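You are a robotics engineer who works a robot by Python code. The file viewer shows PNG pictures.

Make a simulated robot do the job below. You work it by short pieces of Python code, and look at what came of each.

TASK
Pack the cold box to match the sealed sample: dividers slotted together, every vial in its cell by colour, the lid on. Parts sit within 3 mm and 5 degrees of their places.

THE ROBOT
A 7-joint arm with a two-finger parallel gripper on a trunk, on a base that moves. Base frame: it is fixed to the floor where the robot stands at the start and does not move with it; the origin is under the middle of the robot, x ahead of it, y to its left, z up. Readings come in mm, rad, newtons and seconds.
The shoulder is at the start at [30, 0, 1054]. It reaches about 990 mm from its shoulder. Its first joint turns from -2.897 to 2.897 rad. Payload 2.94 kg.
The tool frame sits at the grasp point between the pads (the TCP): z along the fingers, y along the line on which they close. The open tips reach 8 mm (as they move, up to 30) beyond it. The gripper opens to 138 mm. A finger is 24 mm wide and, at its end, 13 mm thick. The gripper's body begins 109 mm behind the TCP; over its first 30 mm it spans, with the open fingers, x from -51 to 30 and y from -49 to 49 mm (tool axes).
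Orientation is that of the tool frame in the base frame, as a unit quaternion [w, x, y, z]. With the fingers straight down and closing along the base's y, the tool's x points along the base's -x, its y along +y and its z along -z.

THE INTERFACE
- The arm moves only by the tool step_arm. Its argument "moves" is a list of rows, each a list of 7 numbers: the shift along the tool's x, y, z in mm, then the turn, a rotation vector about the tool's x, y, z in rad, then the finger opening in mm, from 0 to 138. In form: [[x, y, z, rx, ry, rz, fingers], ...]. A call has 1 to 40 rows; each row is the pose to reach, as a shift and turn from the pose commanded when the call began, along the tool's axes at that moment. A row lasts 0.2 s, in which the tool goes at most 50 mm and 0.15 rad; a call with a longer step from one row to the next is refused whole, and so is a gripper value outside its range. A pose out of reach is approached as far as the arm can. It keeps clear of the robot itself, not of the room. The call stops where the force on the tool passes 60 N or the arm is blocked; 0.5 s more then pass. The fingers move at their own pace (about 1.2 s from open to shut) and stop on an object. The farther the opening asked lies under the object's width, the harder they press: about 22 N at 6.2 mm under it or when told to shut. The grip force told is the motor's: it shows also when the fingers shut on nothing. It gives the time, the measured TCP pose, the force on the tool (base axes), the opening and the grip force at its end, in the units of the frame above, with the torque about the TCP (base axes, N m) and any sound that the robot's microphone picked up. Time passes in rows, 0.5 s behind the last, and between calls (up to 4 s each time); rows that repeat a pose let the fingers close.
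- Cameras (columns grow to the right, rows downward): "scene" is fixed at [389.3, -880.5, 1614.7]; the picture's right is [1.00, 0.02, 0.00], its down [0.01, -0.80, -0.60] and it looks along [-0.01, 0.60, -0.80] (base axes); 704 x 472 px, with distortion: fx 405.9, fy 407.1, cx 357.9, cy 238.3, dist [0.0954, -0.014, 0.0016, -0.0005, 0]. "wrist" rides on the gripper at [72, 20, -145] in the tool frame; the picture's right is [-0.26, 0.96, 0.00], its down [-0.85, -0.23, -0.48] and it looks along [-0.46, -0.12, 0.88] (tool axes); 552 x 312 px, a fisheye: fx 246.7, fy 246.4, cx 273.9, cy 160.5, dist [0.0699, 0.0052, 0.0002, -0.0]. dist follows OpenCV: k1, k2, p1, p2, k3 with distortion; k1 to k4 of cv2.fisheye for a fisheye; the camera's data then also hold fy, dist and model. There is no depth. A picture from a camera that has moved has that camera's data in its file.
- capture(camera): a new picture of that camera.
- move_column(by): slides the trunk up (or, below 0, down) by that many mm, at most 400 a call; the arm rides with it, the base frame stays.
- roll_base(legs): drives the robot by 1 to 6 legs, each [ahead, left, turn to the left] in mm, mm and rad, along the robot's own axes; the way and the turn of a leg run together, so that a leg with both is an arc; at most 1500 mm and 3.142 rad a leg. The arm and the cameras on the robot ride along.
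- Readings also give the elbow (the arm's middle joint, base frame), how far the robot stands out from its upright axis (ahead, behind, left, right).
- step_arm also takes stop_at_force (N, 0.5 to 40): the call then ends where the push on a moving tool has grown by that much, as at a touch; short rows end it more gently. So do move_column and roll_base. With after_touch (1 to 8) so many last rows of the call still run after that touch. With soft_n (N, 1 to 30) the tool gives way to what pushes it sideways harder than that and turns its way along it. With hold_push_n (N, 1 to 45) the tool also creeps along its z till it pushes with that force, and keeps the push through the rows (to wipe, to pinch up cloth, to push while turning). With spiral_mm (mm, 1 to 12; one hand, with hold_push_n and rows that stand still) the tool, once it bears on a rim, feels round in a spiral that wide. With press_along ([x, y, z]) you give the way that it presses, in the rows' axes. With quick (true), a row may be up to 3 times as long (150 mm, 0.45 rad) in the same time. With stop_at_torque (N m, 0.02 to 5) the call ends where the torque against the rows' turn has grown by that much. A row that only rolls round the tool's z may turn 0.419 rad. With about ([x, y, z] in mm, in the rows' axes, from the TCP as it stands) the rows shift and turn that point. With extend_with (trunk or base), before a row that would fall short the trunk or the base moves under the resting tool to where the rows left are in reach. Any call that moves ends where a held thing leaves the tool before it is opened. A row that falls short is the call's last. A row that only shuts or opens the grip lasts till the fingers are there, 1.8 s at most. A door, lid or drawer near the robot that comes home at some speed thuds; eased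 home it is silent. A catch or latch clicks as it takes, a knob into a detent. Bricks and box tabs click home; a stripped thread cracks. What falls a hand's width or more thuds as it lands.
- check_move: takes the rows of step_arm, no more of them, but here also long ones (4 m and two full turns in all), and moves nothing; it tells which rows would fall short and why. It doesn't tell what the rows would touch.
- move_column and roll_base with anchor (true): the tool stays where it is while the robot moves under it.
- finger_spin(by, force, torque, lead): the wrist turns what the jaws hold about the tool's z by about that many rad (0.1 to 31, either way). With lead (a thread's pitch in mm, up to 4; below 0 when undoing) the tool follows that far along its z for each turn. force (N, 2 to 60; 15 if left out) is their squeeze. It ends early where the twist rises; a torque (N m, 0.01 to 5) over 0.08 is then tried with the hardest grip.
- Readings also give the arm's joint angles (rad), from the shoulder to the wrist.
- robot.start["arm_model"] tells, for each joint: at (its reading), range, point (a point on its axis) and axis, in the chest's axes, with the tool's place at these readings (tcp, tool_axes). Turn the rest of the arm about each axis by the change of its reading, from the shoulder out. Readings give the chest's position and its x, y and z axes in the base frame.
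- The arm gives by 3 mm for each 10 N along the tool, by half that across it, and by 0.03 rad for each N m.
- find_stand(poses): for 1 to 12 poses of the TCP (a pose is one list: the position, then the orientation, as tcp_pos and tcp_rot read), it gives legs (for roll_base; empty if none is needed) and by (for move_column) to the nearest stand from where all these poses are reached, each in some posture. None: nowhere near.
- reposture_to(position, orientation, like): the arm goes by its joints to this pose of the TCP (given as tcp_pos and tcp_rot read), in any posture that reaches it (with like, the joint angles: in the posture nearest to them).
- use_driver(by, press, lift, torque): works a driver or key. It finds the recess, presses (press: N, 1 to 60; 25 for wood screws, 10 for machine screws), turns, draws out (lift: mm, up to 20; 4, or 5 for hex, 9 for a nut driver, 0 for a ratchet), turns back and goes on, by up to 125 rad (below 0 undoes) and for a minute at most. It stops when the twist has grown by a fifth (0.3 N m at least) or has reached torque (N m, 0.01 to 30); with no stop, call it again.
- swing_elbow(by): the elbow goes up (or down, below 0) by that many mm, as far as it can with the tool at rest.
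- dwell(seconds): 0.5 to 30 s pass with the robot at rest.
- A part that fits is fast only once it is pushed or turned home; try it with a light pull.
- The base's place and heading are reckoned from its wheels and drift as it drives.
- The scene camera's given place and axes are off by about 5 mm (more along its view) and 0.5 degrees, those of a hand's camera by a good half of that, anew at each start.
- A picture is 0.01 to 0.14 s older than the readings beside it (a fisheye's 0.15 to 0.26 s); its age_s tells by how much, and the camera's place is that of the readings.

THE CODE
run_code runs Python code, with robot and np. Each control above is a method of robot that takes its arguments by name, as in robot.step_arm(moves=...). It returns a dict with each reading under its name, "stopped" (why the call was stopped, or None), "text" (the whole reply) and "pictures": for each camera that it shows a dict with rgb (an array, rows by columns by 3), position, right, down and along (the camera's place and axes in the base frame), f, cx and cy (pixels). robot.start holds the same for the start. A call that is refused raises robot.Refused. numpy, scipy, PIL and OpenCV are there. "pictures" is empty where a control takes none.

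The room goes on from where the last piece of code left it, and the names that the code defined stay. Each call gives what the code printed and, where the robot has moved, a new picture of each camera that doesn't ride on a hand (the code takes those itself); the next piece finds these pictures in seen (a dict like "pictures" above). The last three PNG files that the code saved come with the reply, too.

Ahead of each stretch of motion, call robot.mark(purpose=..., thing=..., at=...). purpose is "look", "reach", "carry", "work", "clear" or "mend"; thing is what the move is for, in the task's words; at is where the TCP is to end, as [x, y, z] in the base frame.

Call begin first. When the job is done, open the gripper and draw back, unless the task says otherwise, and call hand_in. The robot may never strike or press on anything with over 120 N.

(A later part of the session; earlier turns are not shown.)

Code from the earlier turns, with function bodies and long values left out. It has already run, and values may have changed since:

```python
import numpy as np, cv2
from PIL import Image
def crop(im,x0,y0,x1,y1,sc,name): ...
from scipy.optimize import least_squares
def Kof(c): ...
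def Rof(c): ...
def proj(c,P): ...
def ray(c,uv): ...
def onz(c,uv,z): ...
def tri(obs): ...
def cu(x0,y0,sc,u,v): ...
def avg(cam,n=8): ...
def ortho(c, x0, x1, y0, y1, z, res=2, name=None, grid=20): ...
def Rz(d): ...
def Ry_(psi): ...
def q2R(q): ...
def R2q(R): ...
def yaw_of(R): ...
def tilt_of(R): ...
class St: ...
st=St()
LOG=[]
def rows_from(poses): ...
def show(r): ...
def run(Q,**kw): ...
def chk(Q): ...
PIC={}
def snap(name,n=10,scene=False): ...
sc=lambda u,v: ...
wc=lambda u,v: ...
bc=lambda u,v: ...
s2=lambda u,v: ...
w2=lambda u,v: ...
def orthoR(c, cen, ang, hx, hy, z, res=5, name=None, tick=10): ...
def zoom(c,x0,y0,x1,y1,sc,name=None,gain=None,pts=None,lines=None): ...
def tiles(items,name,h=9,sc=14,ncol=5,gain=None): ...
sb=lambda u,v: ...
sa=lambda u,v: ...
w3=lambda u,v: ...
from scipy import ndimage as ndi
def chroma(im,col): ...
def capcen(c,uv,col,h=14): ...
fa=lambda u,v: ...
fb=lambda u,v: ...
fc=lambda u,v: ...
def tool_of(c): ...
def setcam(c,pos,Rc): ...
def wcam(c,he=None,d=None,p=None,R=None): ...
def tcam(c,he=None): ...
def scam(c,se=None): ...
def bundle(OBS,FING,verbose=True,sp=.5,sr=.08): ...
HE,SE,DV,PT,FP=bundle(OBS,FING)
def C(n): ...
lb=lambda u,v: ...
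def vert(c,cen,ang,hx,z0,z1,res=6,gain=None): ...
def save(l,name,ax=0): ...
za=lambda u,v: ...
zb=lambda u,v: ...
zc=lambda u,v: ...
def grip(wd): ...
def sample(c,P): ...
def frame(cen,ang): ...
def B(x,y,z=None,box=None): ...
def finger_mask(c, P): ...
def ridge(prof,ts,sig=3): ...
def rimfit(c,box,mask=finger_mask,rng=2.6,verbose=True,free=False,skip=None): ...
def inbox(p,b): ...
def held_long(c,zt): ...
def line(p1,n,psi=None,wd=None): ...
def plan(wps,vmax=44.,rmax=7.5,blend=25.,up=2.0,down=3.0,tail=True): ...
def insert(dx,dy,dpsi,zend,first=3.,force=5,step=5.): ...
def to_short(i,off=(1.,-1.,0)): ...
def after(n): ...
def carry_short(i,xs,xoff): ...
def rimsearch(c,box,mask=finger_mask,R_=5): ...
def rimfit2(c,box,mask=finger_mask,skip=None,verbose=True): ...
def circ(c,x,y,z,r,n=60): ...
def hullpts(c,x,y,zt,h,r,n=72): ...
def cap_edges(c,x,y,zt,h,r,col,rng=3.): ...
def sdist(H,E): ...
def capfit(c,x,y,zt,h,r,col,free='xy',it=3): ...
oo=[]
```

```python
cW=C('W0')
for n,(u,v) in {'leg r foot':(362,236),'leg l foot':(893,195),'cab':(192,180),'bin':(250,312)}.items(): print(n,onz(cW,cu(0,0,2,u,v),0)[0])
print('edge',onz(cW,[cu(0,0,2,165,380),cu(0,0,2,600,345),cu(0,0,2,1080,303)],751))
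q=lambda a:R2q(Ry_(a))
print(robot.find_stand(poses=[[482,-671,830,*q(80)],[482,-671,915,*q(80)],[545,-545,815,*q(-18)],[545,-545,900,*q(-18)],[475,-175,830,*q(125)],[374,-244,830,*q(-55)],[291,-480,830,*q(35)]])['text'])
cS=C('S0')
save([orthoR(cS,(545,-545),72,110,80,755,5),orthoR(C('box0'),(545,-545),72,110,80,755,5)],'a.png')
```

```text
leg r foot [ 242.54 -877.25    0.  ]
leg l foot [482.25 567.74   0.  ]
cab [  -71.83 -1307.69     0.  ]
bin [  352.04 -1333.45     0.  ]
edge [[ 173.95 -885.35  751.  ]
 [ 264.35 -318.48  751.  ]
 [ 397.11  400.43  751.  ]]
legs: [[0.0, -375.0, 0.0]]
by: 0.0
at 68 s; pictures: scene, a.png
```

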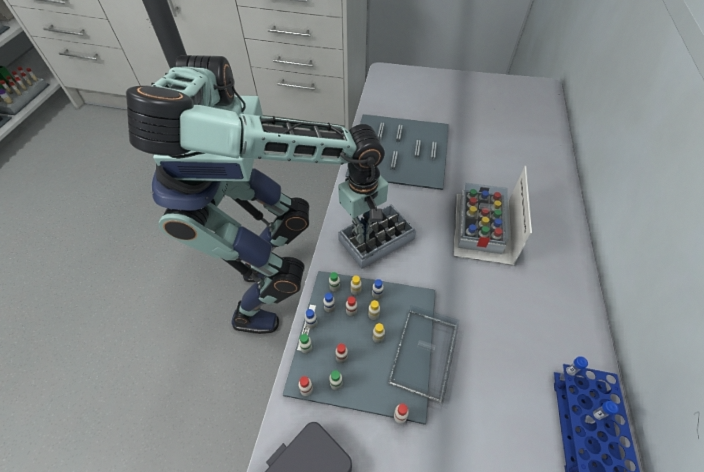

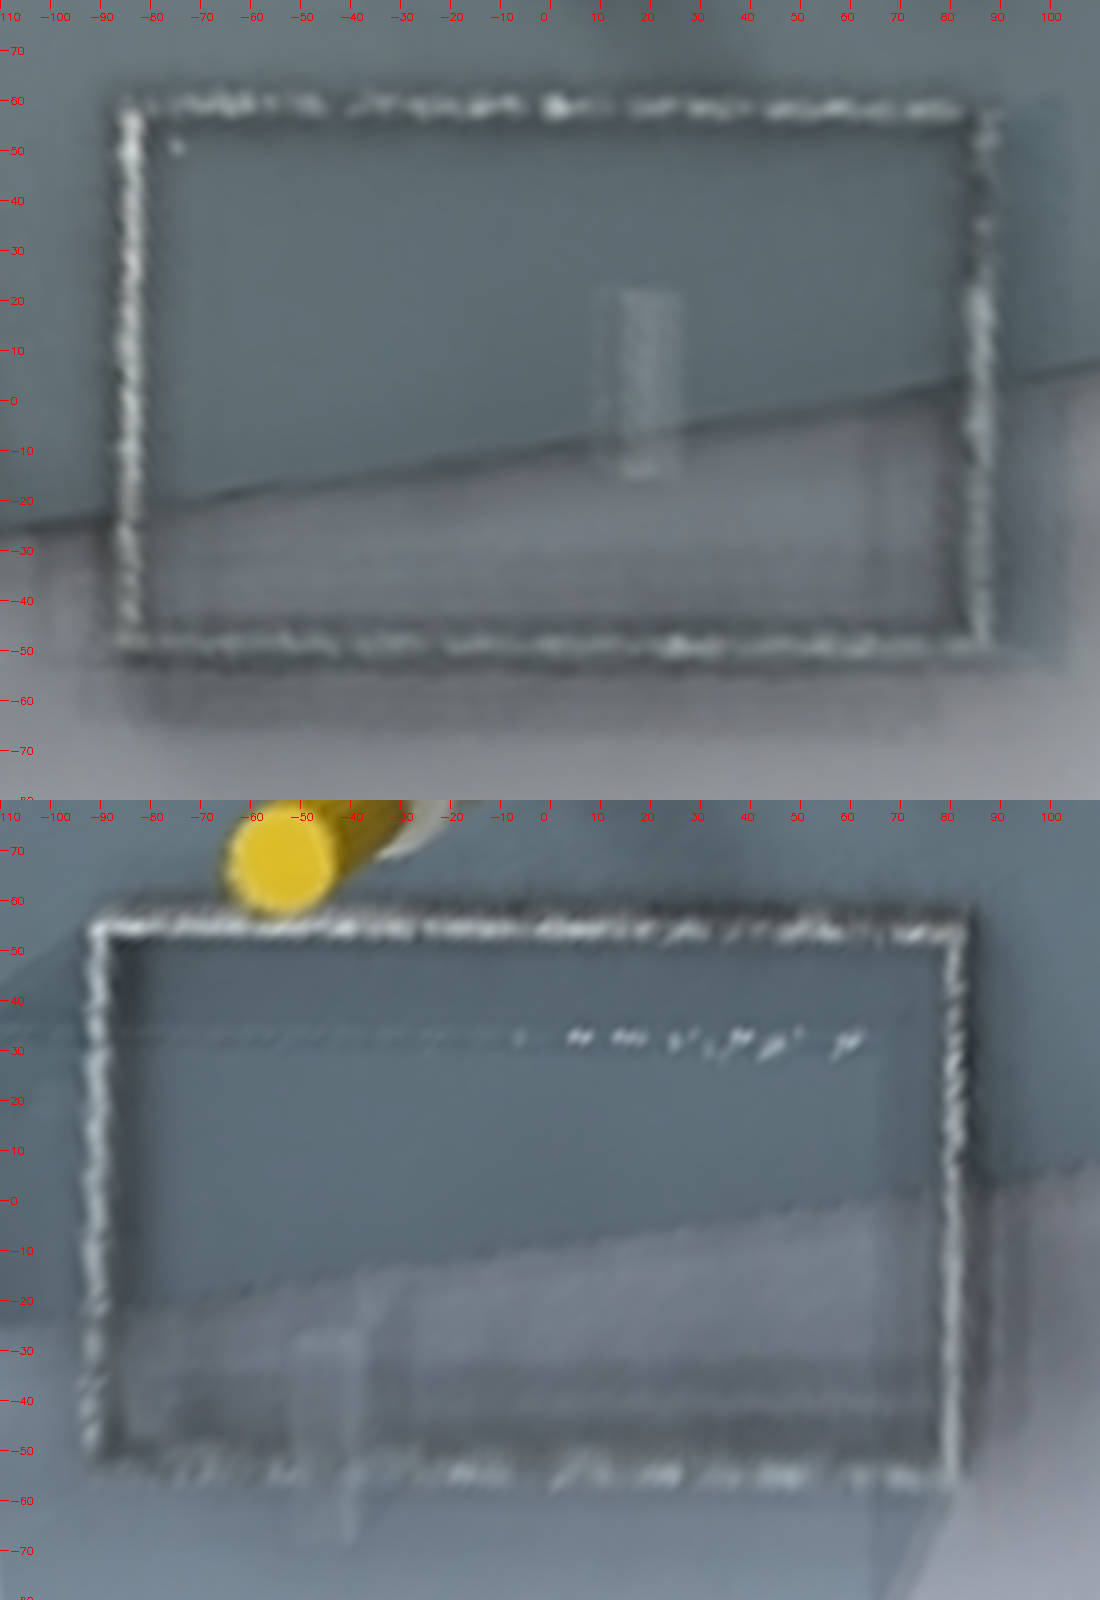

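```python
robot.mark(purpose='clear',thing='short divider',at=[st.p[0],st.p[1],890.])
grip(14)
Q=plan([((st.p[0],st.p[1],840),st.psi,14),((st.p[0],st.p[1],890),st.psi,32)],blend=1,tail=False,up=1.5)
r=run(Q);pb=np.array(r['tcp_pos']);print(r['text'])
robot.mark(purpose='reach',thing='green vial',at=[353,-611,831.5])
r=robot.roll_base(legs=[[-55,-290,0]]);print(r['text']);st.last=r;LOG.append({k:v for k,v in r.items() if k!='pictures'})
c=snap('V0',scene=True);p,R=tool_of(c);print(p,yaw_of(R),tilt_of(R))
crop(c['rgb'],0,0,552,312,2.5,'a.png')
```

```text
t 68.2 tcp [404.0, -259.1, 812.1] yaw 124.56 tilt [-0.01 -0.26] cmd [ 404.11 -260.63  811.8 ] 124.75 F [-0.5, -0.6, -0.5] T [0.0, 0.0, 0.03] w 13.9 0.1 stop None
    mean force: [0.16, 0.07, 0.19]
    joint angles: [-1.606, -1.157, -1.789, 1.95, -1.251, 1.23, -1.861]
    joints allow a turn about the tool's z of: [5.236, -1.222]
t 69.4 tcp [404.0, -259.9, 889.7] yaw 124.72 tilt [-0.11 -0.2 ] cmd [ 404.11 -260.63  890.  ] 124.75 F [0.4, -0.3, -1.1] T [0.0, -0.02, 0.0] w 31.8 0.1 stop None
    joint angles: [-1.566, -1.056, -1.653, 1.904, -1.103, 1.344, -1.925]
    joints allow a turn about the tool's z of: [5.411, -1.222]
time_s: 69.4
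tcp_pos: [404.0, -259.9, 889.7]
tcp_rot: [0.002, 0.886, -0.464, 0.0]
ft_force: [0.4, -0.3, -1.1]
wrist_torque: [0.0, -0.02, 0.0]
width: 31.8
finger_force: 0.1
joint angles: [-1.566, -1.056, -1.653, 1.904, -1.103, 1.344, -1.925]
elbow: [61.5, -314.2, 1225.1]
joints allow a turn about the tool's z of: [5.411, -1.222]
trunk travel left (down, up): [-272.0, 181.0]
robot x, y, heading: [-2.1, 0.3, -0.001]
stands out: [459.0, 283.0, 283.0, 385.0]
chest position: [-0.2, -0.4, 1052.7]
chest axes: [[1.0, 0.0, 0.0], [0.0, 1.0, 0.0], [0.0, 0.0, 1.0]]
time_s: 72.5
tcp_pos: [346.2, -555.3, 890.8]
tcp_rot: [0.002, 0.886, -0.465, 0.0]
ft_force: [-0.1, 0.4, 0.0]
wrist_torque: [0.0, -0.01, -0.01]
width: 31.8
finger_force: 0.0
joint angles: [-1.566, -1.056, -1.653, 1.904, -1.103, 1.344, -1.923]
elbow: [5.6, -610.5, 1225.7]
trunk travel left (down, up): [-272.0, 181.0]
robot x, y, heading: [-54.4, -297.9, 0.001]
stands out: [459.0, 283.0, 283.0, 385.0]
chest position: [-56.6, -296.1, 1051.5]
chest axes: [[1.0, -0.0004, 0.0001], [0.0004, 1.0, -0.0002], [-0.0001, 0.0002, 1.0]]
[ 346.47 -555.8   890.68] 124.68109495742871 [-0.14 -0.31]
at 73 s; pictures: scene, a.png
```

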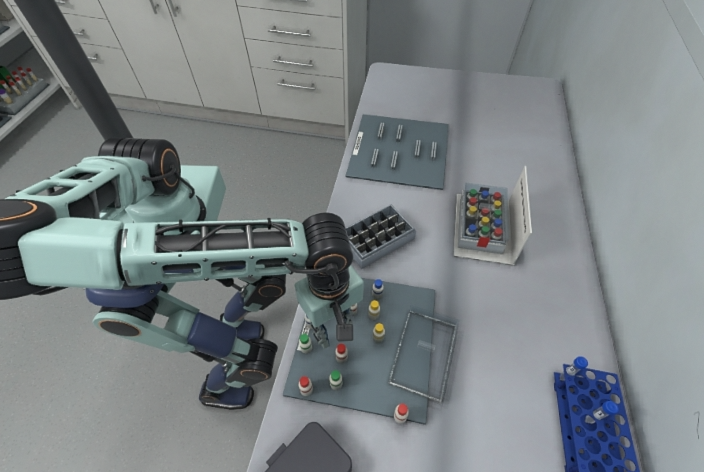

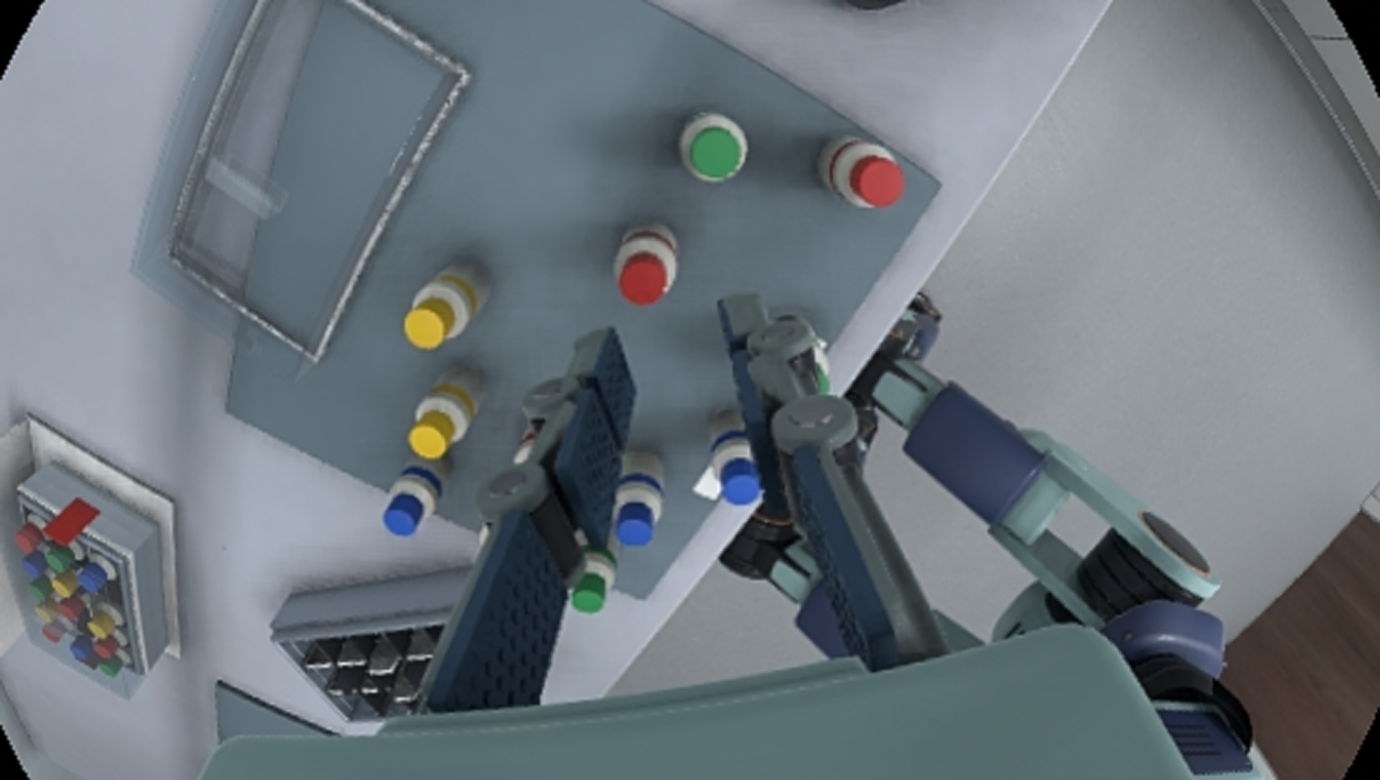

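```python
st.p=np.array([346.6,-556.2,890.6])
cL=C('V0');VP={k[2:]:p[:2].copy() for k,p in PT.items() if k.startswith('v_')}
fit={}
for k in ('g3','r3','r2','y3','y2','b1','b2','b3','g1'):
    v,m,ne=capfit(cL,*VP[k],811,13,8.6,k[0],'xy',4);fit[k]=np.array([v['x'],v['y']])
    v2,_,_=capfit(cL,v['x'],v['y'],811,13,8.6,k[0],'xyz',3)
    print(k,fit[k],fit[k]-VP[k],round(m,2),ne,'z free',np.array([v2['x'],v2['y'],v2['z']]))
Qc=[[353,-611,831.5,124.75,32],[353,-611,912,124.75,32],[476,-173,880,124.75,32],[476,-173,830,124.75,32],[482,-671,912,80,32],[482,-671,830,80,32],[545,-545,812,-18,32],[374,-244,830,-55,32],[291,-480,830,35,32]]
print(chk(Qc))
```

```text
g3 [ 350.81 -611.03] [-2.56  0.44] 0.0 48 z free [ 350.7  -610.92  809.69]
r3 [ 290.27 -623.48] [-3.14  0.31] 0.02 48 z free [ 290.16 -623.46  810.67]
r2 [ 360.19 -556.24] [-2.28  0.95] 0.18 48 z free [ 360.04 -555.65  809.32]
y3 [ 439.72 -510.63] [-1.8   0.46] 0.01 48 z free [ 439.79 -510.51  810.75]
y2 [ 430.57 -455.89] [-1.21  2.07] 0.01 48 z free [ 430.68 -455.57  810.52]
b1 [ 439.92 -401.61] [-1.79  0.95] 0.14 48 z free [ 441.38 -396.79  806.09]
b2 [ 327.13 -438.47] [-2.69  1.19] 0.21 48 z free [ 326.4  -435.45  807.22]
b3 [ 288.68 -478.96] [-2.74  1.26] 0.01 48 z free [ 287.84 -477.38  808.6 ]
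g1 [ 336.59 -384.13] [-2.51  1.42] 0.24 42 z free [ 335.33 -376.42  803.91]
every row is in reach
at 73 s; pictures: scene
```

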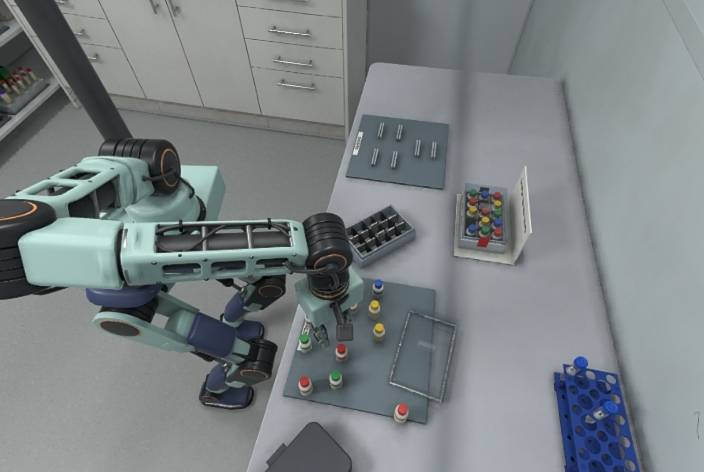

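```python
for k in VP: VP[k]=VP[k]+np.array([-2.0,.9])
for k in ('g3','r3','r2','y3','y2'): VP[k]=fit[k]
BOX=np.array([441.0,-233.3,34.72]);e2=B(0,1)-B(0,0);e1=B(1,0)-B(0,0)
ZG=831.5;CN={'g':'green','r':'red','b':'blue','y':'yellow'}
def cap_in_tool(c,col,x0=0,y0=0,zt=20.5,free='xyz'):
    tc=tcam(c)
    # the tool's z points down, so the cap runs from zt to zt+13
    v,m,ne=capfit(tc,x0,y0,zt,-13,8.6,col,'xy',3)
    v2,m2,_=capfit(tc,v['x'],v['y'],zt,-13,8.6,col,free,3)
    return v,v2,m,ne
def look_cap(n,col,x0=0):
    c=snap(n,6);p,R=tool_of(c)
    v,v2,m,ne=cap_in_tool(c,col,x0,0,p[2]-811)
    print('tool',p,'cap in tool %.2f %.2f (z %.1f)'%(v['x'],v['y'],v['z']),'free: %.2f %.2f %.2f'%(v2['x'],v2['y'],v2['z']),'mad %.2f'%m,ne)
    tc=tcam(c);zoom(c,215,95,325,185,7,'b.png',lines=[circ(tc,v['x'],v['y'],v['z']+dz,8.6) for dz in (0,13)])
    return v,v2
g=np.r_[VP['g3'],ZG]
robot.mark(purpose='reach',thing='green vial',at=g.tolist())
r=run(plan([((g[0],g[1],872),124.75,32),(g,124.75,32)],blend=20))
v,v2=look_cap('g3b','g');crop(PIC['g3b']['rgb'],0,0,552,312,2,'a.png')
```

```text
t 74.1 tcp [350.0, -610.1, 832.4] yaw 124.62 tilt [-0.26 -0.25] cmd [ 350.81 -611.03  831.5 ] 124.75 F [0.1, 0.3, 0.1] T [-0.01, 0.01, 0.01] w 31.8 0.0 stop None
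    joint angles: [-1.583, -1.161, -1.782, 1.805, -1.208, 1.292, -2.026]
    joints allow a turn about the tool's z of: [5.411, -1.047]
tool [ 350.94 -611.42  829.01] cap in tool 2.78 0.19 (z 18.0) free: -9.80 -4.09 53.85 mad 0.06 4
at 74 s; pictures: scene, b.png, a.png
```

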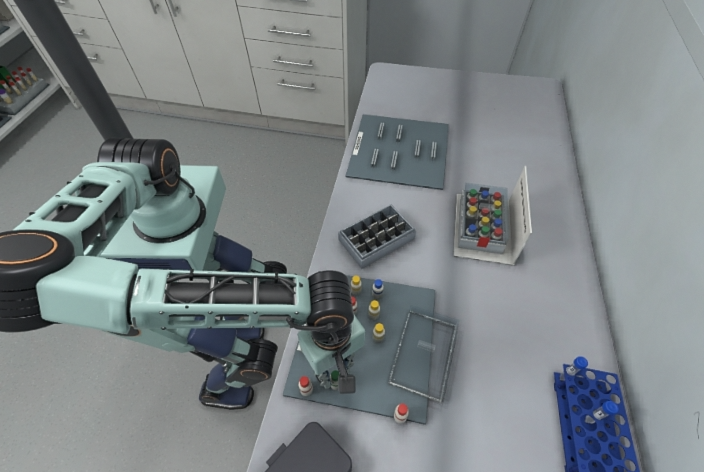

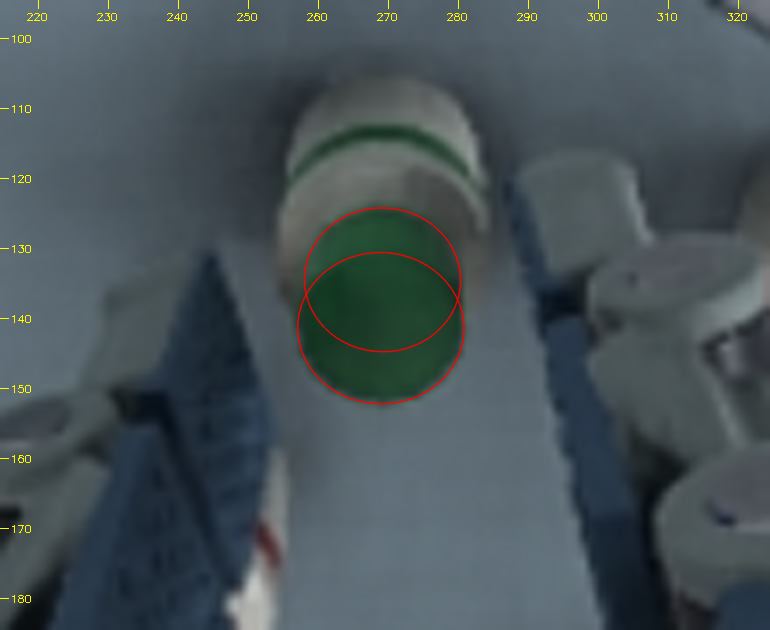

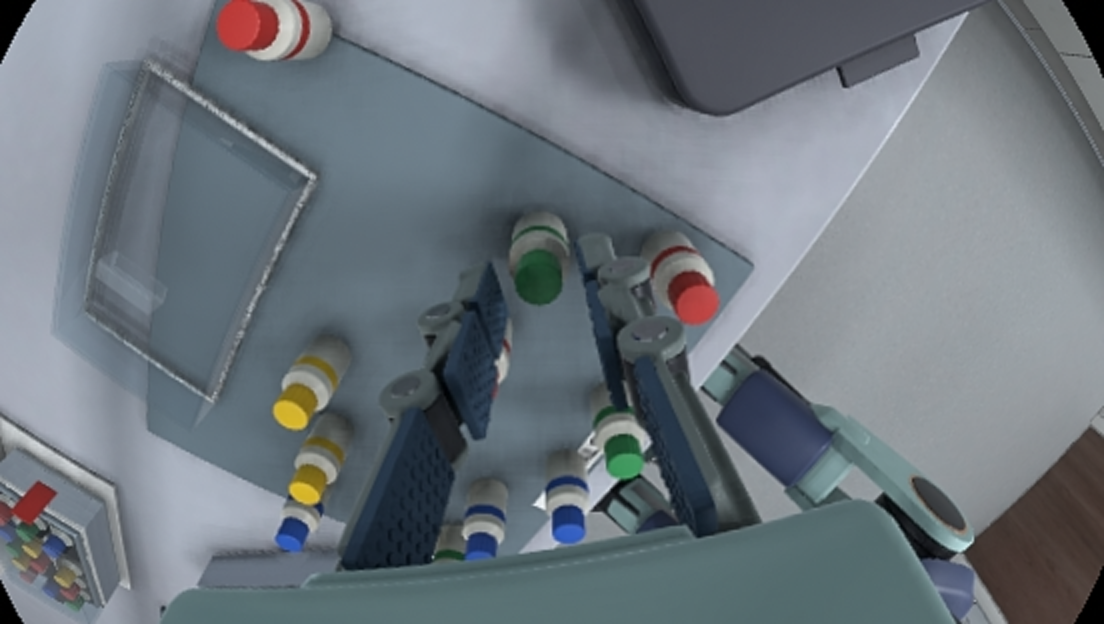

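```python
def cap_edges(c,x,y,zt,h,r,col,rng=3.):
    H=hullpts(c,x,y,zt,h,r);H=np.r_[H,H[:1]];S=np.r_[0,np.cumsum(np.linalg.norm(np.diff(H,axis=0),axis=1))]
    u=np.linspace(0,S[-1],49)[:-1];P=np.c_[np.interp(u,S,H[:,0]),np.interp(u,S,H[:,1])]
    T=np.roll(P,-1,0)-np.roll(P,1,0);N=np.c_[T[:,1],-T[:,0]];N/=np.linalg.norm(N,axis=1)[:,None]
    if ((P-P.mean(0))*N).sum()<0:N=-N
    f=c['rgb'].astype(np.float32);Rr,G,Bb=f[...,0],f[...,1],f[...,2]
    q={'r':Rr-(G+Bb)/2,'g':G-(Rr+Bb)/2,'b':Bb-(Rr+G)/2,'y':(Rr+G)/2-Bb}[col]
    ts=np.arange(-rng,rng+.01,.25);X=P[:,None]+ts[None,:,None]*N[:,None]
    pr=ndi.map_coordinates(q,[X[...,1],X[...,0]],order=1,mode='nearest');g=-ndi.gaussian_filter1d(pr,2.5,order=1,axis=1,mode='nearest')
    k=g.argmax(1);ok=(g.max(1)>.6)&(k>0)&(k<len(ts)-1)&(P[:,0]>2)&(P[:,0]<c['rgb'].shape[1]-3)&(P[:,1]>2)&(P[:,1]<c['rgb'].shape[0]-3)
    return (P+ts[k][:,None]*N)[ok]
def look_cap(n,col,x0=0,name='b.png'):
    c=snap(n,6);p,R=tool_of(c);zt=20.5+.25*(p[2]-st.p[2])+.25*(c['tcp'][2]-st.p[2])
    v,v2,m,ne=cap_in_tool(c,col,x0,0,zt)
    print('tool',p,'cap in tool %.2f %.2f (z %.1f)'%(v['x'],v['y'],v['z']),'free: %.2f %.2f %.2f'%(v2['x'],v2['y'],v2['z']),'mad %.2f'%m,ne)
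    tc=tcam(c);zoom(c,215,95,325,185,5,name,lines=[circ(tc,v['x'],v['y'],v['z']+dz,8.6) for dz in (0,13)])
    return v
v=look_cap('g3b','g')
def vial_mask(c,P):
    uv=proj(c,P.reshape(-1,3));poly=np.array([[237,128],[252,122],[254,100],[286,98],[288,116],[300,116],[320,135],[335,175],[385,255],[460,240],[490,312],[70,312],[85,285],[168,272],[198,190],[217,148]],np.float32)
    return np.array([cv2.pointPolygonTest(poly,(float(u),float(v)),True)>-3 or not(3<u<549 and 3<v<309) for u,v in uv]).reshape(P.shape[:-1])
PITCH=31.2;ZH=880.;ZT=912.;BIAS=np.array([0.,0.])
def carry_vial(k,cell,psi,v):
    grip(11)
    cx,cy=cell[0]*PITCH,cell[1]*PITCH
    tg=B(cx,cy,ZH)-Ry_(psi)@np.array([v['x'],0,0]);tg[:2]+=BIAS
    robot.mark(purpose='carry',thing=CN[k[0]]+' vial',at=[tg[0],tg[1],ZG])
    Q=plan([((st.p[0],st.p[1],ZT),st.psi,11),((tg[0],tg[1],ZT),psi,11),(tg,psi,11)],blend=[28,20])
    r=run(Q)
    return hover(k,cell,v)
def hover(k,cell,v):
    cx,cy=cell[0]*PITCH,cell[1]*PITCH
    c=snap(k+'d',8);cL=C(k+'d');p,R=cL['tp'],cL['tR']
    b,z=rimfit2(cL,BOX,vial_mask)
    tc=tcam(c);u,m,ne=capfit(tc,v['x'],0,v['z'],-13,8.6,k[0],'xy',3)
    bot=p+R@[v['x'],0,v['z']+56.3];e=inbox(bot,b)-[cx,cy]
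    print('held cap %.2f %.2f'%(u['x'],u['y']),'(before %.2f)'%v['x'],'bottom off cell centre',e,'over rim %.1f'%(bot[2]-z),'yaw',round(yaw_of(R)-b[2],2))
    o=orthoR(cL,b,b[2],92,60,z-3.5,5)
    for i in range(-2,3):
        for j in (-1,0,1): cv2.circle(o,(int((i*PITCH+92)*5),int((60-j*PITCH)*5)),2,(255,0,255),-1)
    for i in (-1.5,-.5,.5,1.5): cv2.line(o,(int((i*PITCH+92)*5),40),(int((i*PITCH+92)*5),560),(0,255,255),1)
    for j in (-.5,.5): cv2.line(o,(40,int((60-j*PITCH)*5)),(880,int((60-j*PITCH)*5)),(0,255,255),1)
    cv2.circle(o,(int((cx+e[0]+92)*5),int((60-cy-e[1])*5)),int(62.5),(255,0,0),1)
    Image.fromarray(o).save('b.png')
    zoom(c,120,0,432,220,3,'a.png',lines=[circ(tc,v['x'],0,v['z']+dz,rr) for dz,rr in ((0,8.6),(56.3,12.5))])
    return e
e=carry_vial('g3',(2,1),124.75,v)
```

```text
tool [ 350.94 -611.42  829.01] cap in tool 2.01 -0.20 (z 20.1) free: 1.53 -0.37 21.25 mad 0.01 48
t 75.3 tcp [350.0, -610.2, 832.4] yaw 124.62 tilt [-0.26 -0.25] cmd [ 350.81 -611.03  831.5 ] 124.75 F [0.1, 0.0, -0.4] T [-0.05, -0.03, -0.04] w 17.6 21.9 stop None
    mean force: [-0.08, -0.27, -0.04]
    joint angles: [-1.583, -1.161, -1.782, 1.805, -1.208, 1.292, -2.026]
    joints allow a turn about the tool's z of: [5.411, -1.047]
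t 79.0 tcp [473.9, -170.4, 879.1] yaw 124.62 tilt [-0.26 -0.25] cmd [ 473.38 -170.47  880.  ] 124.75 F [-0.2, -1.1, 0.1] T [-0.01, 0.01, -0.01] w 17.6 21.1 stop None
    joint angles: [-2.587, -1.026, -1.838, 1.674, -1.033, 1.295, -1.21]
    joints allow a turn about the tool's z of: [4.538, -1.92]
rim [ 440.64 -236.26   34.92] z 793.0 n [28, 19, 32, 34] mad 0.13
held cap 1.08 -0.44 (before 2.01) bottom off cell centre [2.51 2.5 ] over rim 8.5 yaw 89.78
at 79 s; pictures: scene, b.png, a.png
```

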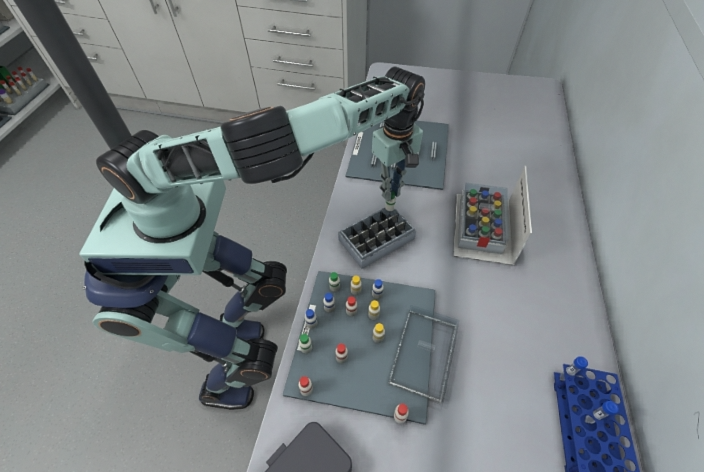

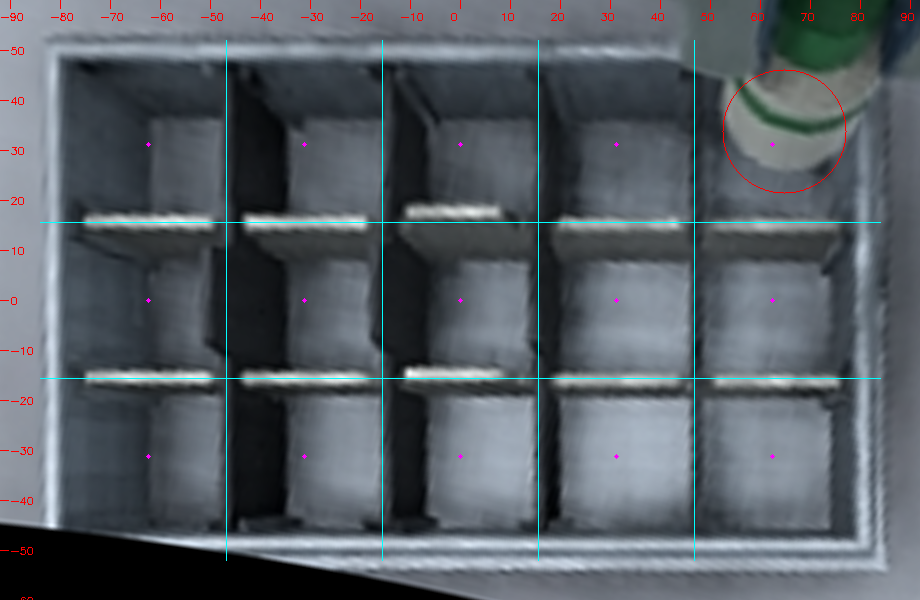

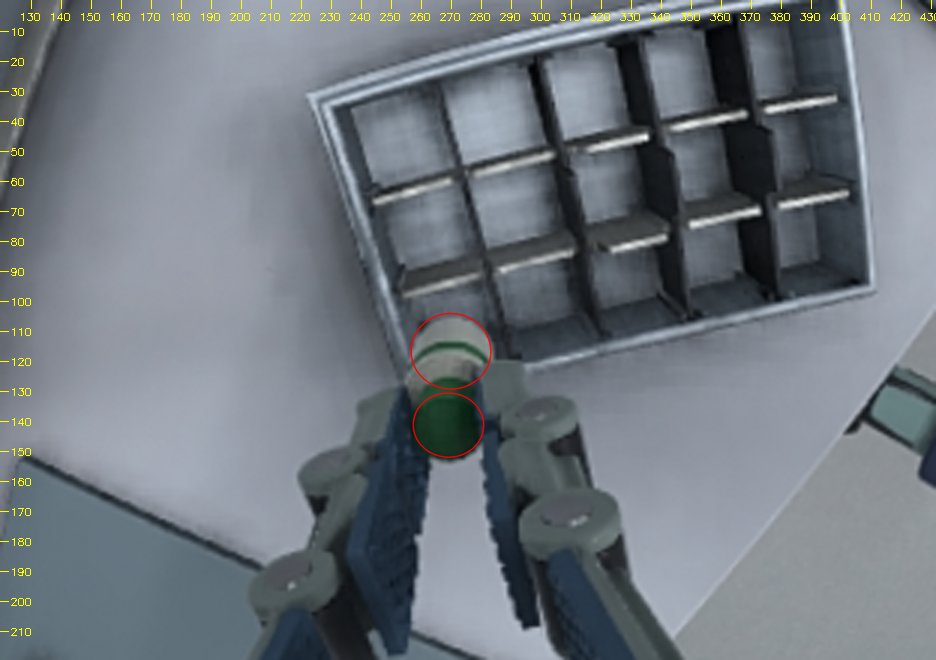

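```python
def lower(k,e,first=3.):
    r=insert(-e[0],-e[1],0,ZG-2.5,first=first,force=4)
    c=snap(k+'e',6);cL=C(k+'e');p,R=cL['tp'],cL['tR']
    try:
        b,z=rimfit2(cL,BOX,vial_mask);print('tool in box',inbox(p+R@[0,0,30],b),'over rim %.1f'%(p[2]-z))
    except Exception as ex: print('fit',ex)
    zoom(c,120,0,432,220,3,'a.png')
    return r
r=lower('g3',e+[0,.6])
```

```text
t 82.1 tcp [473.5, -173.7, 830.7] yaw 124.62 tilt [-0.11 -0.2 ] cmd [ 473.08 -174.45  829.  ] 124.75 F [0.6, -0.7, 0.1] T [0.0, 0.01, 0.02] w 17.6 22.2 stop stopped in row 12: the force on the tool changed by as much as was asked; the commanded pose now lies on the row's line, as far along as the tool got
    joint angles: [-2.597, -1.086, -1.901, 1.707, -1.103, 1.22, -1.182]
    joints allow a turn about the tool's z of: [4.363, -1.92]
    stopped in row 12: the force on the tool changed by as much as was asked; the commanded pose now lies on the row's line, as far along as the tool got
rim [ 440.39 -235.58   34.98] z 793.3 n [28, 19, 31, 32] mad 0.12
tool in box [63.71 31.35] over rim 37.5
at 82 s; pictures: scene, a.png
```

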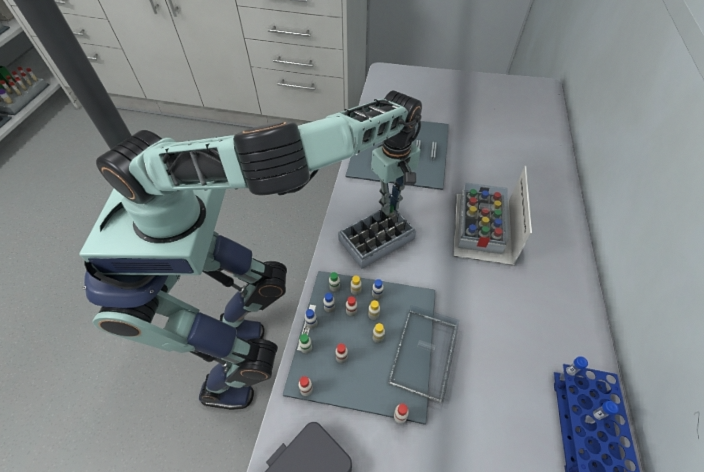

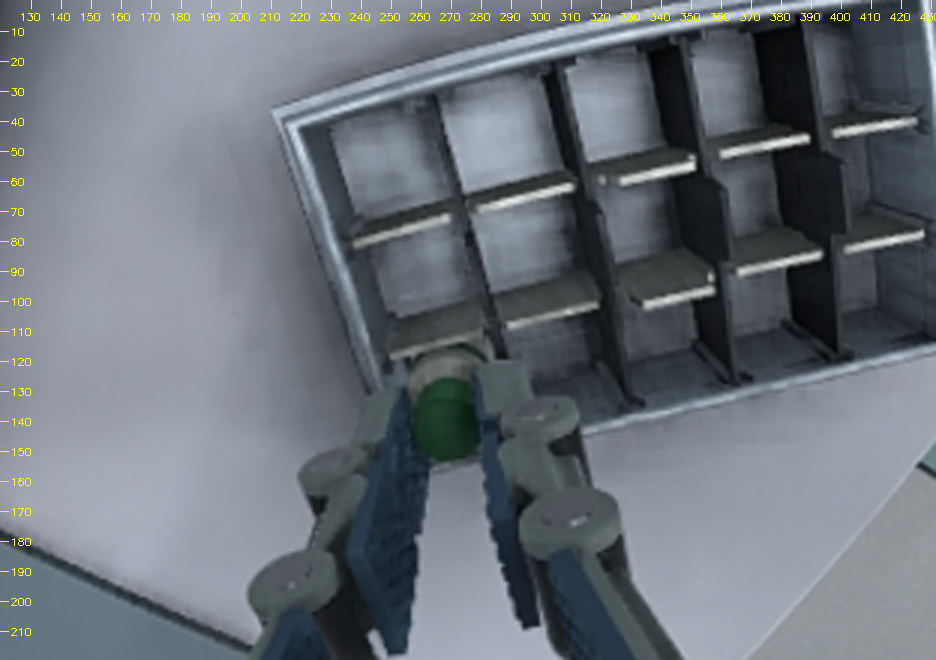

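```python
BOX=np.array([440.3,-235.6,34.9]);BIAS=np.array([-.5,-.8]);e2=B(0,1)-B(0,0);e1=B(1,0)-B(0,0)
def fetch(k,psi,prev,xoff=0.,wrel=26):
    robot.mark(purpose='clear',thing=CN[prev[0]]+' vial',at=[st.p[0],st.p[1],868.])
    grip(wrel)
    g=np.r_[VP[k],ZG]-Ry_(psi)@np.array([xoff,0,0])
    robot.mark(purpose='reach',thing=CN[k[0]]+' vial',at=g.tolist())
    Q=plan([((st.p[0],st.p[1],872),st.psi,wrel),((g[0],g[1],872),psi,32),(g,psi,32)],blend=[20,20],up=2.5)
    r=run(Q)
    return look_cap(k+'b',k[0],xoff,'c.png')
v=fetch('b1',124.9,'g')
assert abs(v['x'])<4 and abs(v['y'])<3
e=carry_vial('b1',(2,0),124.9,v)
```

```text
t 82.7 tcp [473.4, -173.7, 830.7] yaw 124.62 tilt [-0.11 -0.2 ] cmd [ 473.08 -174.45  830.4 ] 124.75 F [0.4, -0.7, 0.0] T [0.0, 0.02, -0.03] w 25.5 0.1 stop None
    mean force: [0.18, -0.24, 0.27]
    joint angles: [-2.595, -1.086, -1.901, 1.707, -1.103, 1.22, -1.182]
    joints allow a turn about the tool's z of: [4.363, -1.92]
t 85.4 tcp [440.7, -403.0, 832.1] yaw 124.72 tilt [-0.26 -0.25] cmd [ 439.7  -401.66  831.5 ] 124.90 F [-0.7, -0.1, -0.2] T [0.01, -0.04, 0.01] w 31.8 0.0 stop None
    joint angles: [-2.053, -1.068, -1.847, 1.848, -1.129, 1.208, -1.573]
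    joints allow a turn about the tool's z of: [4.887, -1.396]
tool [ 440.04 -402.43  831.36] cap in tool 1.64 2.21 (z 20.6) free: 1.76 2.26 20.29 mad 0.01 48
t 86.6 tcp [440.8, -403.0, 832.0] yaw 124.72 tilt [-0.26 -0.25] cmd [ 439.7  -401.66  831.5 ] 124.90 F [-0.1, -0.8, 0.7] T [-0.01, 0.0, 0.01] w 17.5 21.9 stop None
    mean force: [0.12, -0.11, -0.06]
    joint angles: [-2.053, -1.068, -1.847, 1.848, -1.131, 1.208, -1.573]
    joints allow a turn about the tool's z of: [4.887, -1.396]
t 89.3 tcp [490.0, -200.1, 879.1] yaw 124.72 tilt [-0.26 -0.25] cmd [ 490.04 -199.36  880.  ] 124.90 F [-0.4, 0.4, -0.5] T [0.0, 0.01, 0.0] w 17.5 22.3 stop None
    joint angles: [-2.548, -1.033, -1.85, 1.628, -1.026, 1.307, -1.295]
    joints allow a turn about the tool's z of: [4.538, -1.745]
rim [ 438.54 -235.97   34.67] z 791.9 n [29, 9, 50, 29] mad 0.08
held cap 1.24 -0.02 (before 1.64) bottom off cell centre [ 0.59 -0.38] over rim 11.4 yaw 90.02
at 89 s; pictures: scene, c.png, b.png, a.png
```

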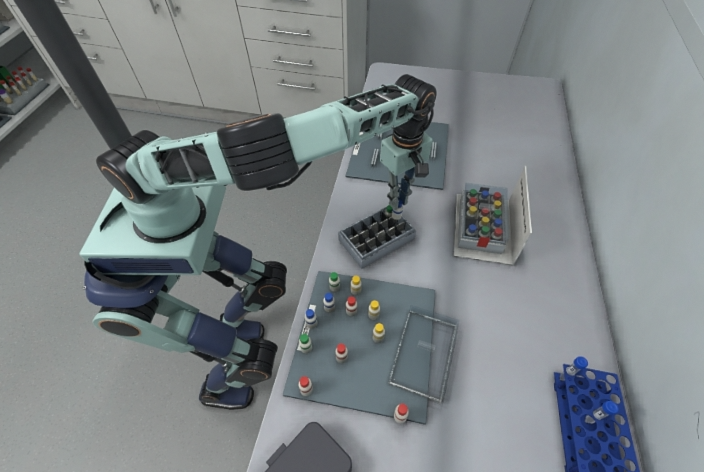

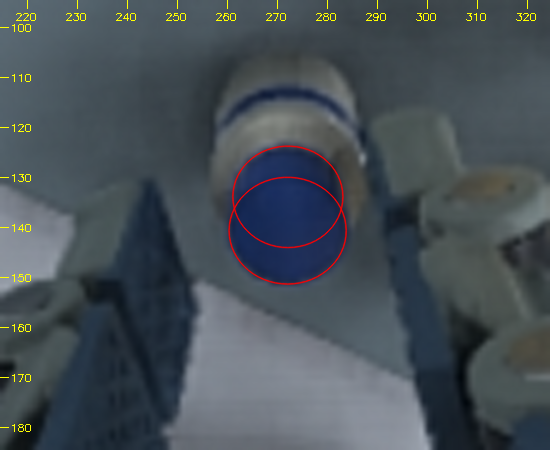

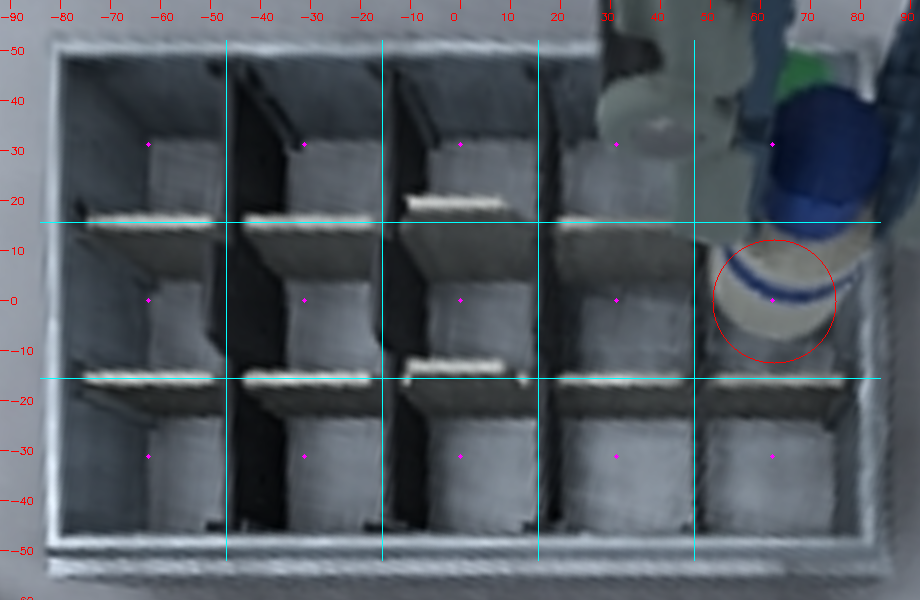

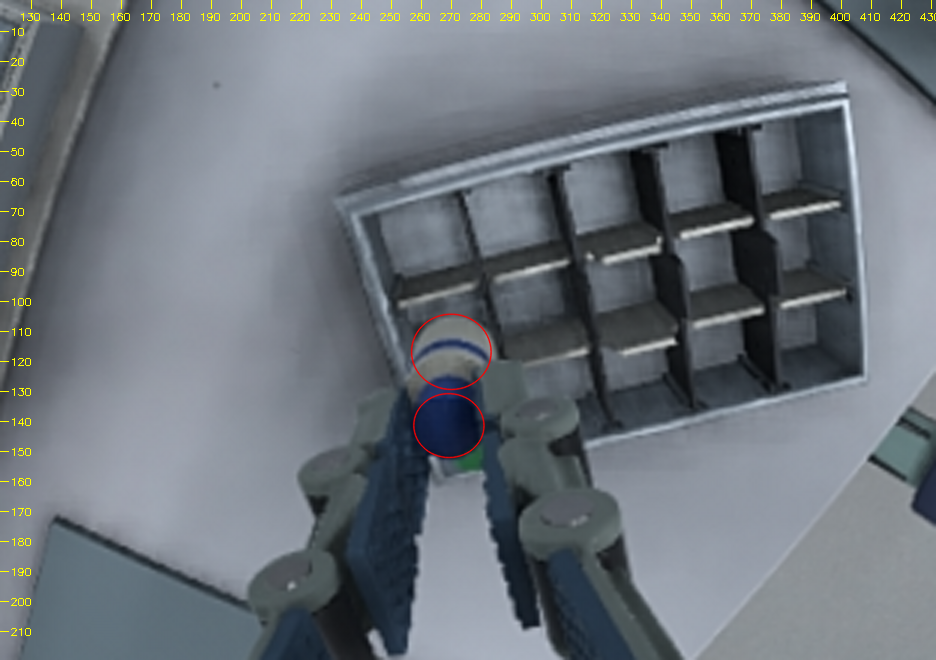

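```python
def seated(r):
    ok=r['stopped'] is None or r['tcp_pos'][2]<ZG+3
    assert ok,'stopped high'
r=lower('b1',e+[0,.3]);seated(r)
cL=C('g3b');u,m,ne=capfit(cL,*VP['r4'],811,13,8.6,'r','xy',4);print('r4',u['x'],u['y'],VP['r4'],m)
v=fetch('r4',124.9,'b')
assert abs(v['x'])<4 and abs(v['y'])<3.5
e=carry_vial('r4',(2,-1),124.9,v)
```

```text
t 92.5 tcp [490.7, -201.5, 831.5] yaw 124.72 tilt [-0.26 -0.25] cmd [ 489.51 -199.63  829.  ] 124.90 F [-0.3, 0.9, 0.6] T [0.0, 0.0, 0.02] w 17.5 21.3 stop stopped in row 12: the force on the tool changed by as much as was asked; the commanded pose now lies on the row's line, as far along as the tool got
    joint angles: [-2.564, -1.094, -1.911, 1.658, -1.093, 1.236, -1.264]
    joints allow a turn about the tool's z of: [4.538, -1.745]
    stopped in row 12: the force on the tool changed by as much as was asked; the commanded pose now lies on the row's line, as far along as the tool got
rim [ 439.74 -237.16   34.71] z 792.3 n [29, 9, 50, 29] mad 0.07
tool in box [62.71  0.37] over rim 39.3
r4 479.00519790359124 -672.4014226620866 [ 479.79 -670.24] 0.006945962905062867
t 93.0 tcp [490.7, -201.5, 831.5] yaw 124.72 tilt [-0.26 -0.25] cmd [ 489.51 -199.63  831.2 ] 124.90 F [-0.2, -0.2, -0.3] T [-0.04, -0.01, -0.03] w 26.0 0.1 stop None
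    mean force: [0.02, 0.19, 0.01]
    joint angles: [-2.564, -1.094, -1.911, 1.658, -1.093, 1.234, -1.264]
    joints allow a turn about the tool's z of: [4.538, -1.745]
t 96.8 tcp [479.2, -671.1, 834.7] yaw 124.87 tilt [-0.31 -0.1 ] cmd [ 479.79 -670.24  831.5 ] 124.90 F [-0.2, -0.9, 0.8] T [-0.01, 0.01, 0.0] w 31.5 0.0 stop None
    joint angles: [-1.97, -1.262, -1.909, 1.155, -1.15, 1.407, -2.285]
    joints allow a turn about the tool's z of: [5.411, -0.698]
tool [ 478.19 -670.33  834.42] cap in tool 0.34 0.56 (z 22.0) free: 0.62 0.64 21.37 mad 0.13 48
t 98.0 tcp [479.3, -671.2, 834.7] yaw 124.87 tilt [-0.31 -0.1 ] cmd [ 479.79 -670.24  831.5 ] 124.90 F [0.2, -0.5, -0.2] T [-0.02, 0.01, 0.02] w 17.6 21.7 stop None
    mean force: [-0.03, 0.07, 0.0]
    joint angles: [-1.97, -1.262, -1.909, 1.155, -1.15, 1.407, -2.285]
    joints allow a turn about the tool's z of: [5.411, -0.698]
t 101.7 tcp [509.8, -226.1, 881.2] yaw 124.87 tilt [-0.31 -0.1 ] cmd [ 508.64 -226.01  880.  ] 124.90 F [-1.2, 0.7, -0.6] T [0.01, 0.03, 0.01] w 17.6 21.9 stop None
    joint angles: [-2.525, -1.054, -1.859, 1.567, -1.035, 1.328, -1.375]
    joints allow a turn about the tool's z of: [3.665, -1.745]
rim [ 438.03 -236.95   34.66] z 791.6 n [29, 0, 39, 27] mad 0.07
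held cap 0.48 -0.28 (before 0.34) bottom off cell centre [ 1.52 -1.24] over rim 10.9 yaw 90.33
at 102 s; pictures: scene, c.png, b.png, a.png
```

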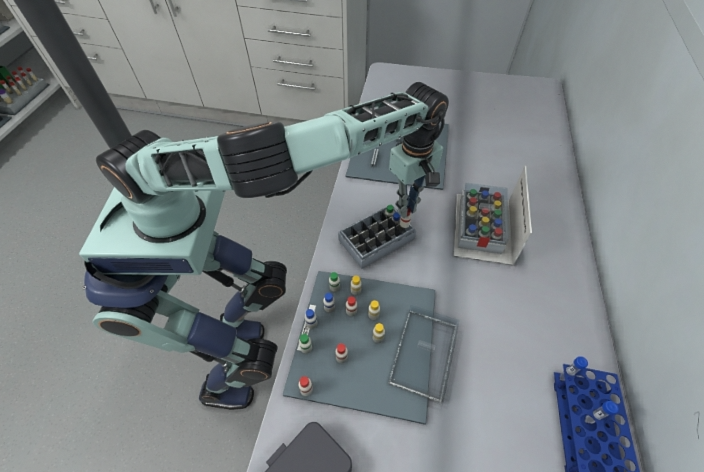

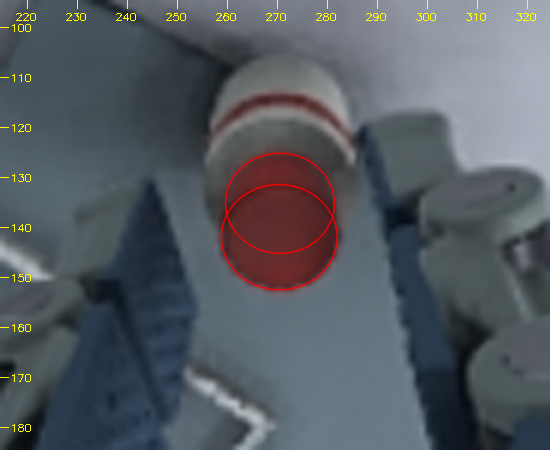

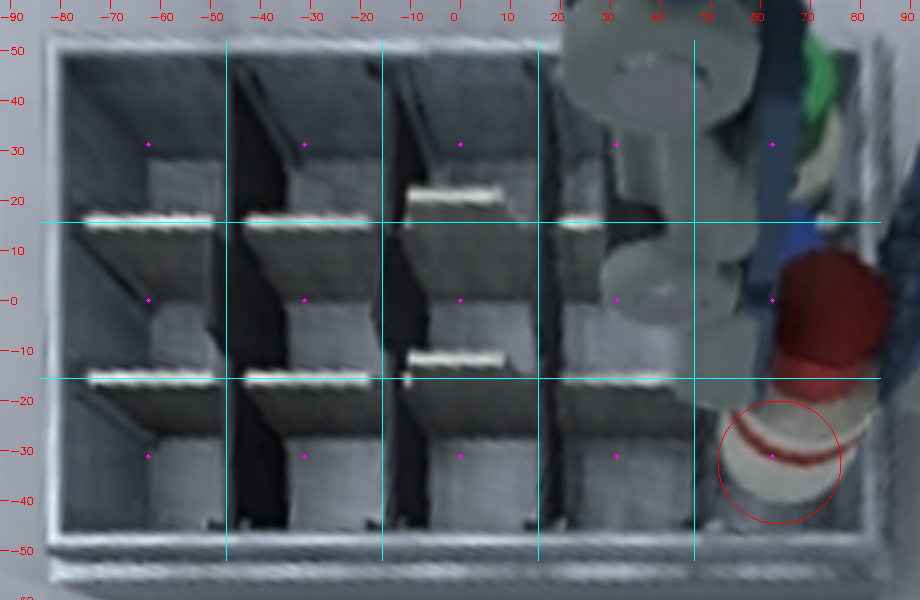

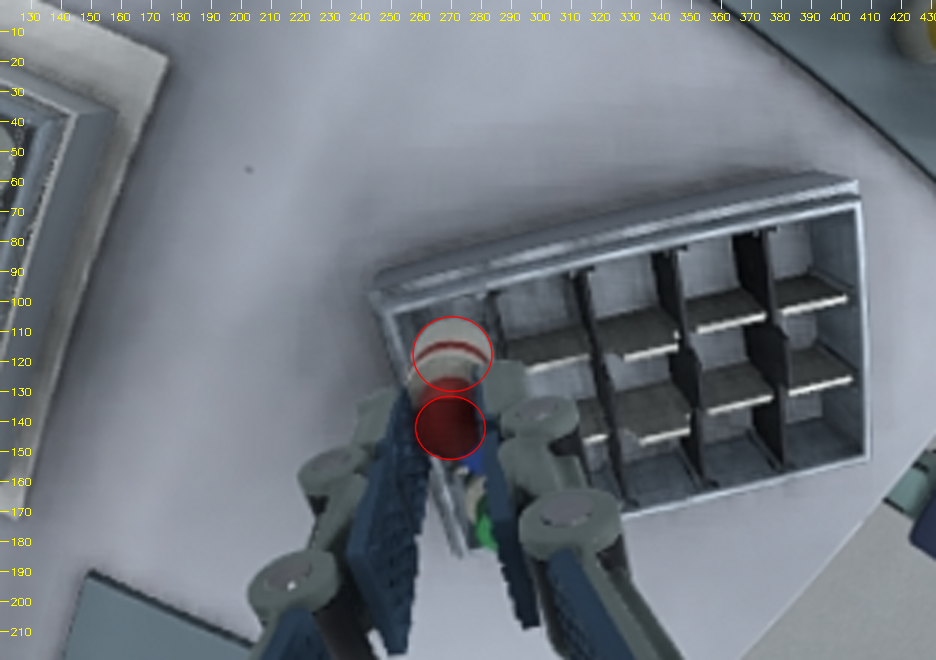

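```python
r=lower('r4',e+[-.6,0]);seated(r)
BOX=np.array([439.6,-236.4,34.75]);BIAS=np.array([-.3,0.]);e2=B(0,1)-B(0,0);e1=B(1,0)-B(0,0)
v=fetch('y3',80,'r')
assert abs(v['x'])<4 and abs(v['y'])<3.5
e=carry_vial('y3',(1,-1),34.75,v)
```

```text
t 104.8 tcp [508.3, -226.1, 833.7] yaw 124.87 tilt [-0.31 -0.1 ] cmd [ 507.17 -225.52  829.  ] 124.90 F [0.0, 0.6, 0.3] T [-0.01, -0.04, 0.0] w 17.6 21.6 stop stopped in row 12: the force on the tool changed by as much as was asked; the commanded pose now lies on the row's line, as far along as the tool got
    joint angles: [-2.536, -1.112, -1.915, 1.606, -1.098, 1.253, -1.34]
    joints allow a turn about the tool's z of: [3.665, -1.745]
    stopped in row 12: the force on the tool changed by as much as was asked; the commanded pose now lies on the row's line, as far along as the tool got
rim [ 437.79 -235.08   34.65] z 793.6 n [29, 0, 38, 26] mad 0.06
tool in box [ 62.66 -31.05] over rim 41.0
t 105.5 tcp [508.2, -226.1, 833.7] yaw 124.87 tilt [-0.31 -0.1 ] cmd [ 507.17 -225.52  833.4 ] 124.90 F [0.6, 0.6, -0.5] T [-0.01, 0.03, 0.01] w 25.3 0.0 stop None
    mean force: [-0.14, -0.12, 0.08]
    joint angles: [-2.536, -1.112, -1.915, 1.606, -1.098, 1.253, -1.34]
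    joints allow a turn about the tool's z of: [3.665, -1.745]
t 108.1 tcp [439.7, -510.4, 832.9] yaw 79.70 tilt [-0.09 -0.07] cmd [ 439.72 -510.63  831.5 ] 80.00 F [0.0, -0.8, 0.2] T [-0.02, 0.01, 0.0] w 31.7 0.0 stop None
    joint angles: [-1.946, -1.021, -1.969, 1.716, -1.033, 1.157, -1.101]
    joints allow a turn about the tool's z of: [4.363, -1.92]
tool [ 439.04 -510.32  831.37] cap in tool 3.41 -0.25 (z 20.8) free: 1.44 -0.93 25.63 mad 0.25 48
t 109.3 tcp [439.7, -510.5, 833.0] yaw 79.70 tilt [-0.09 -0.07] cmd [ 439.72 -510.63  831.5 ] 80.00 F [-0.6, 0.7, -0.2] T [-0.01, 0.03, 0.0] w 17.5 21.9 stop None
    mean force: [-0.23, -0.34, -0.01]
    joint angles: [-1.946, -1.019, -1.97, 1.716, -1.033, 1.157, -1.1]
    joints allow a turn about the tool's z of: [4.363, -1.92]
t 112.2 tcp [486.7, -241.9, 879.3] yaw 34.80 tilt [-0.26 -0.32] cmd [ 485.52 -242.31  880.  ] 34.75 F [0.4, 0.3, -0.6] T [0.02, -0.03, 0.02] w 17.5 22.4 stop None
    joint angles: [-2.538, -0.84, -2.08, 1.674, -0.805, 1.131, 0.082]
    joints allow a turn about the tool's z of: [3.142, -3.316]
rim [ 440.92 -236.32   34.79] z 790.9 n [0, 6, 31, 43] mad 0.06
held cap 2.26 -0.20 (before 3.41) bottom off cell centre [-0.82  0.24] over rim 10.4 yaw 0.07
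at 112 s; pictures: scene, c.png, b.png, a.png
```

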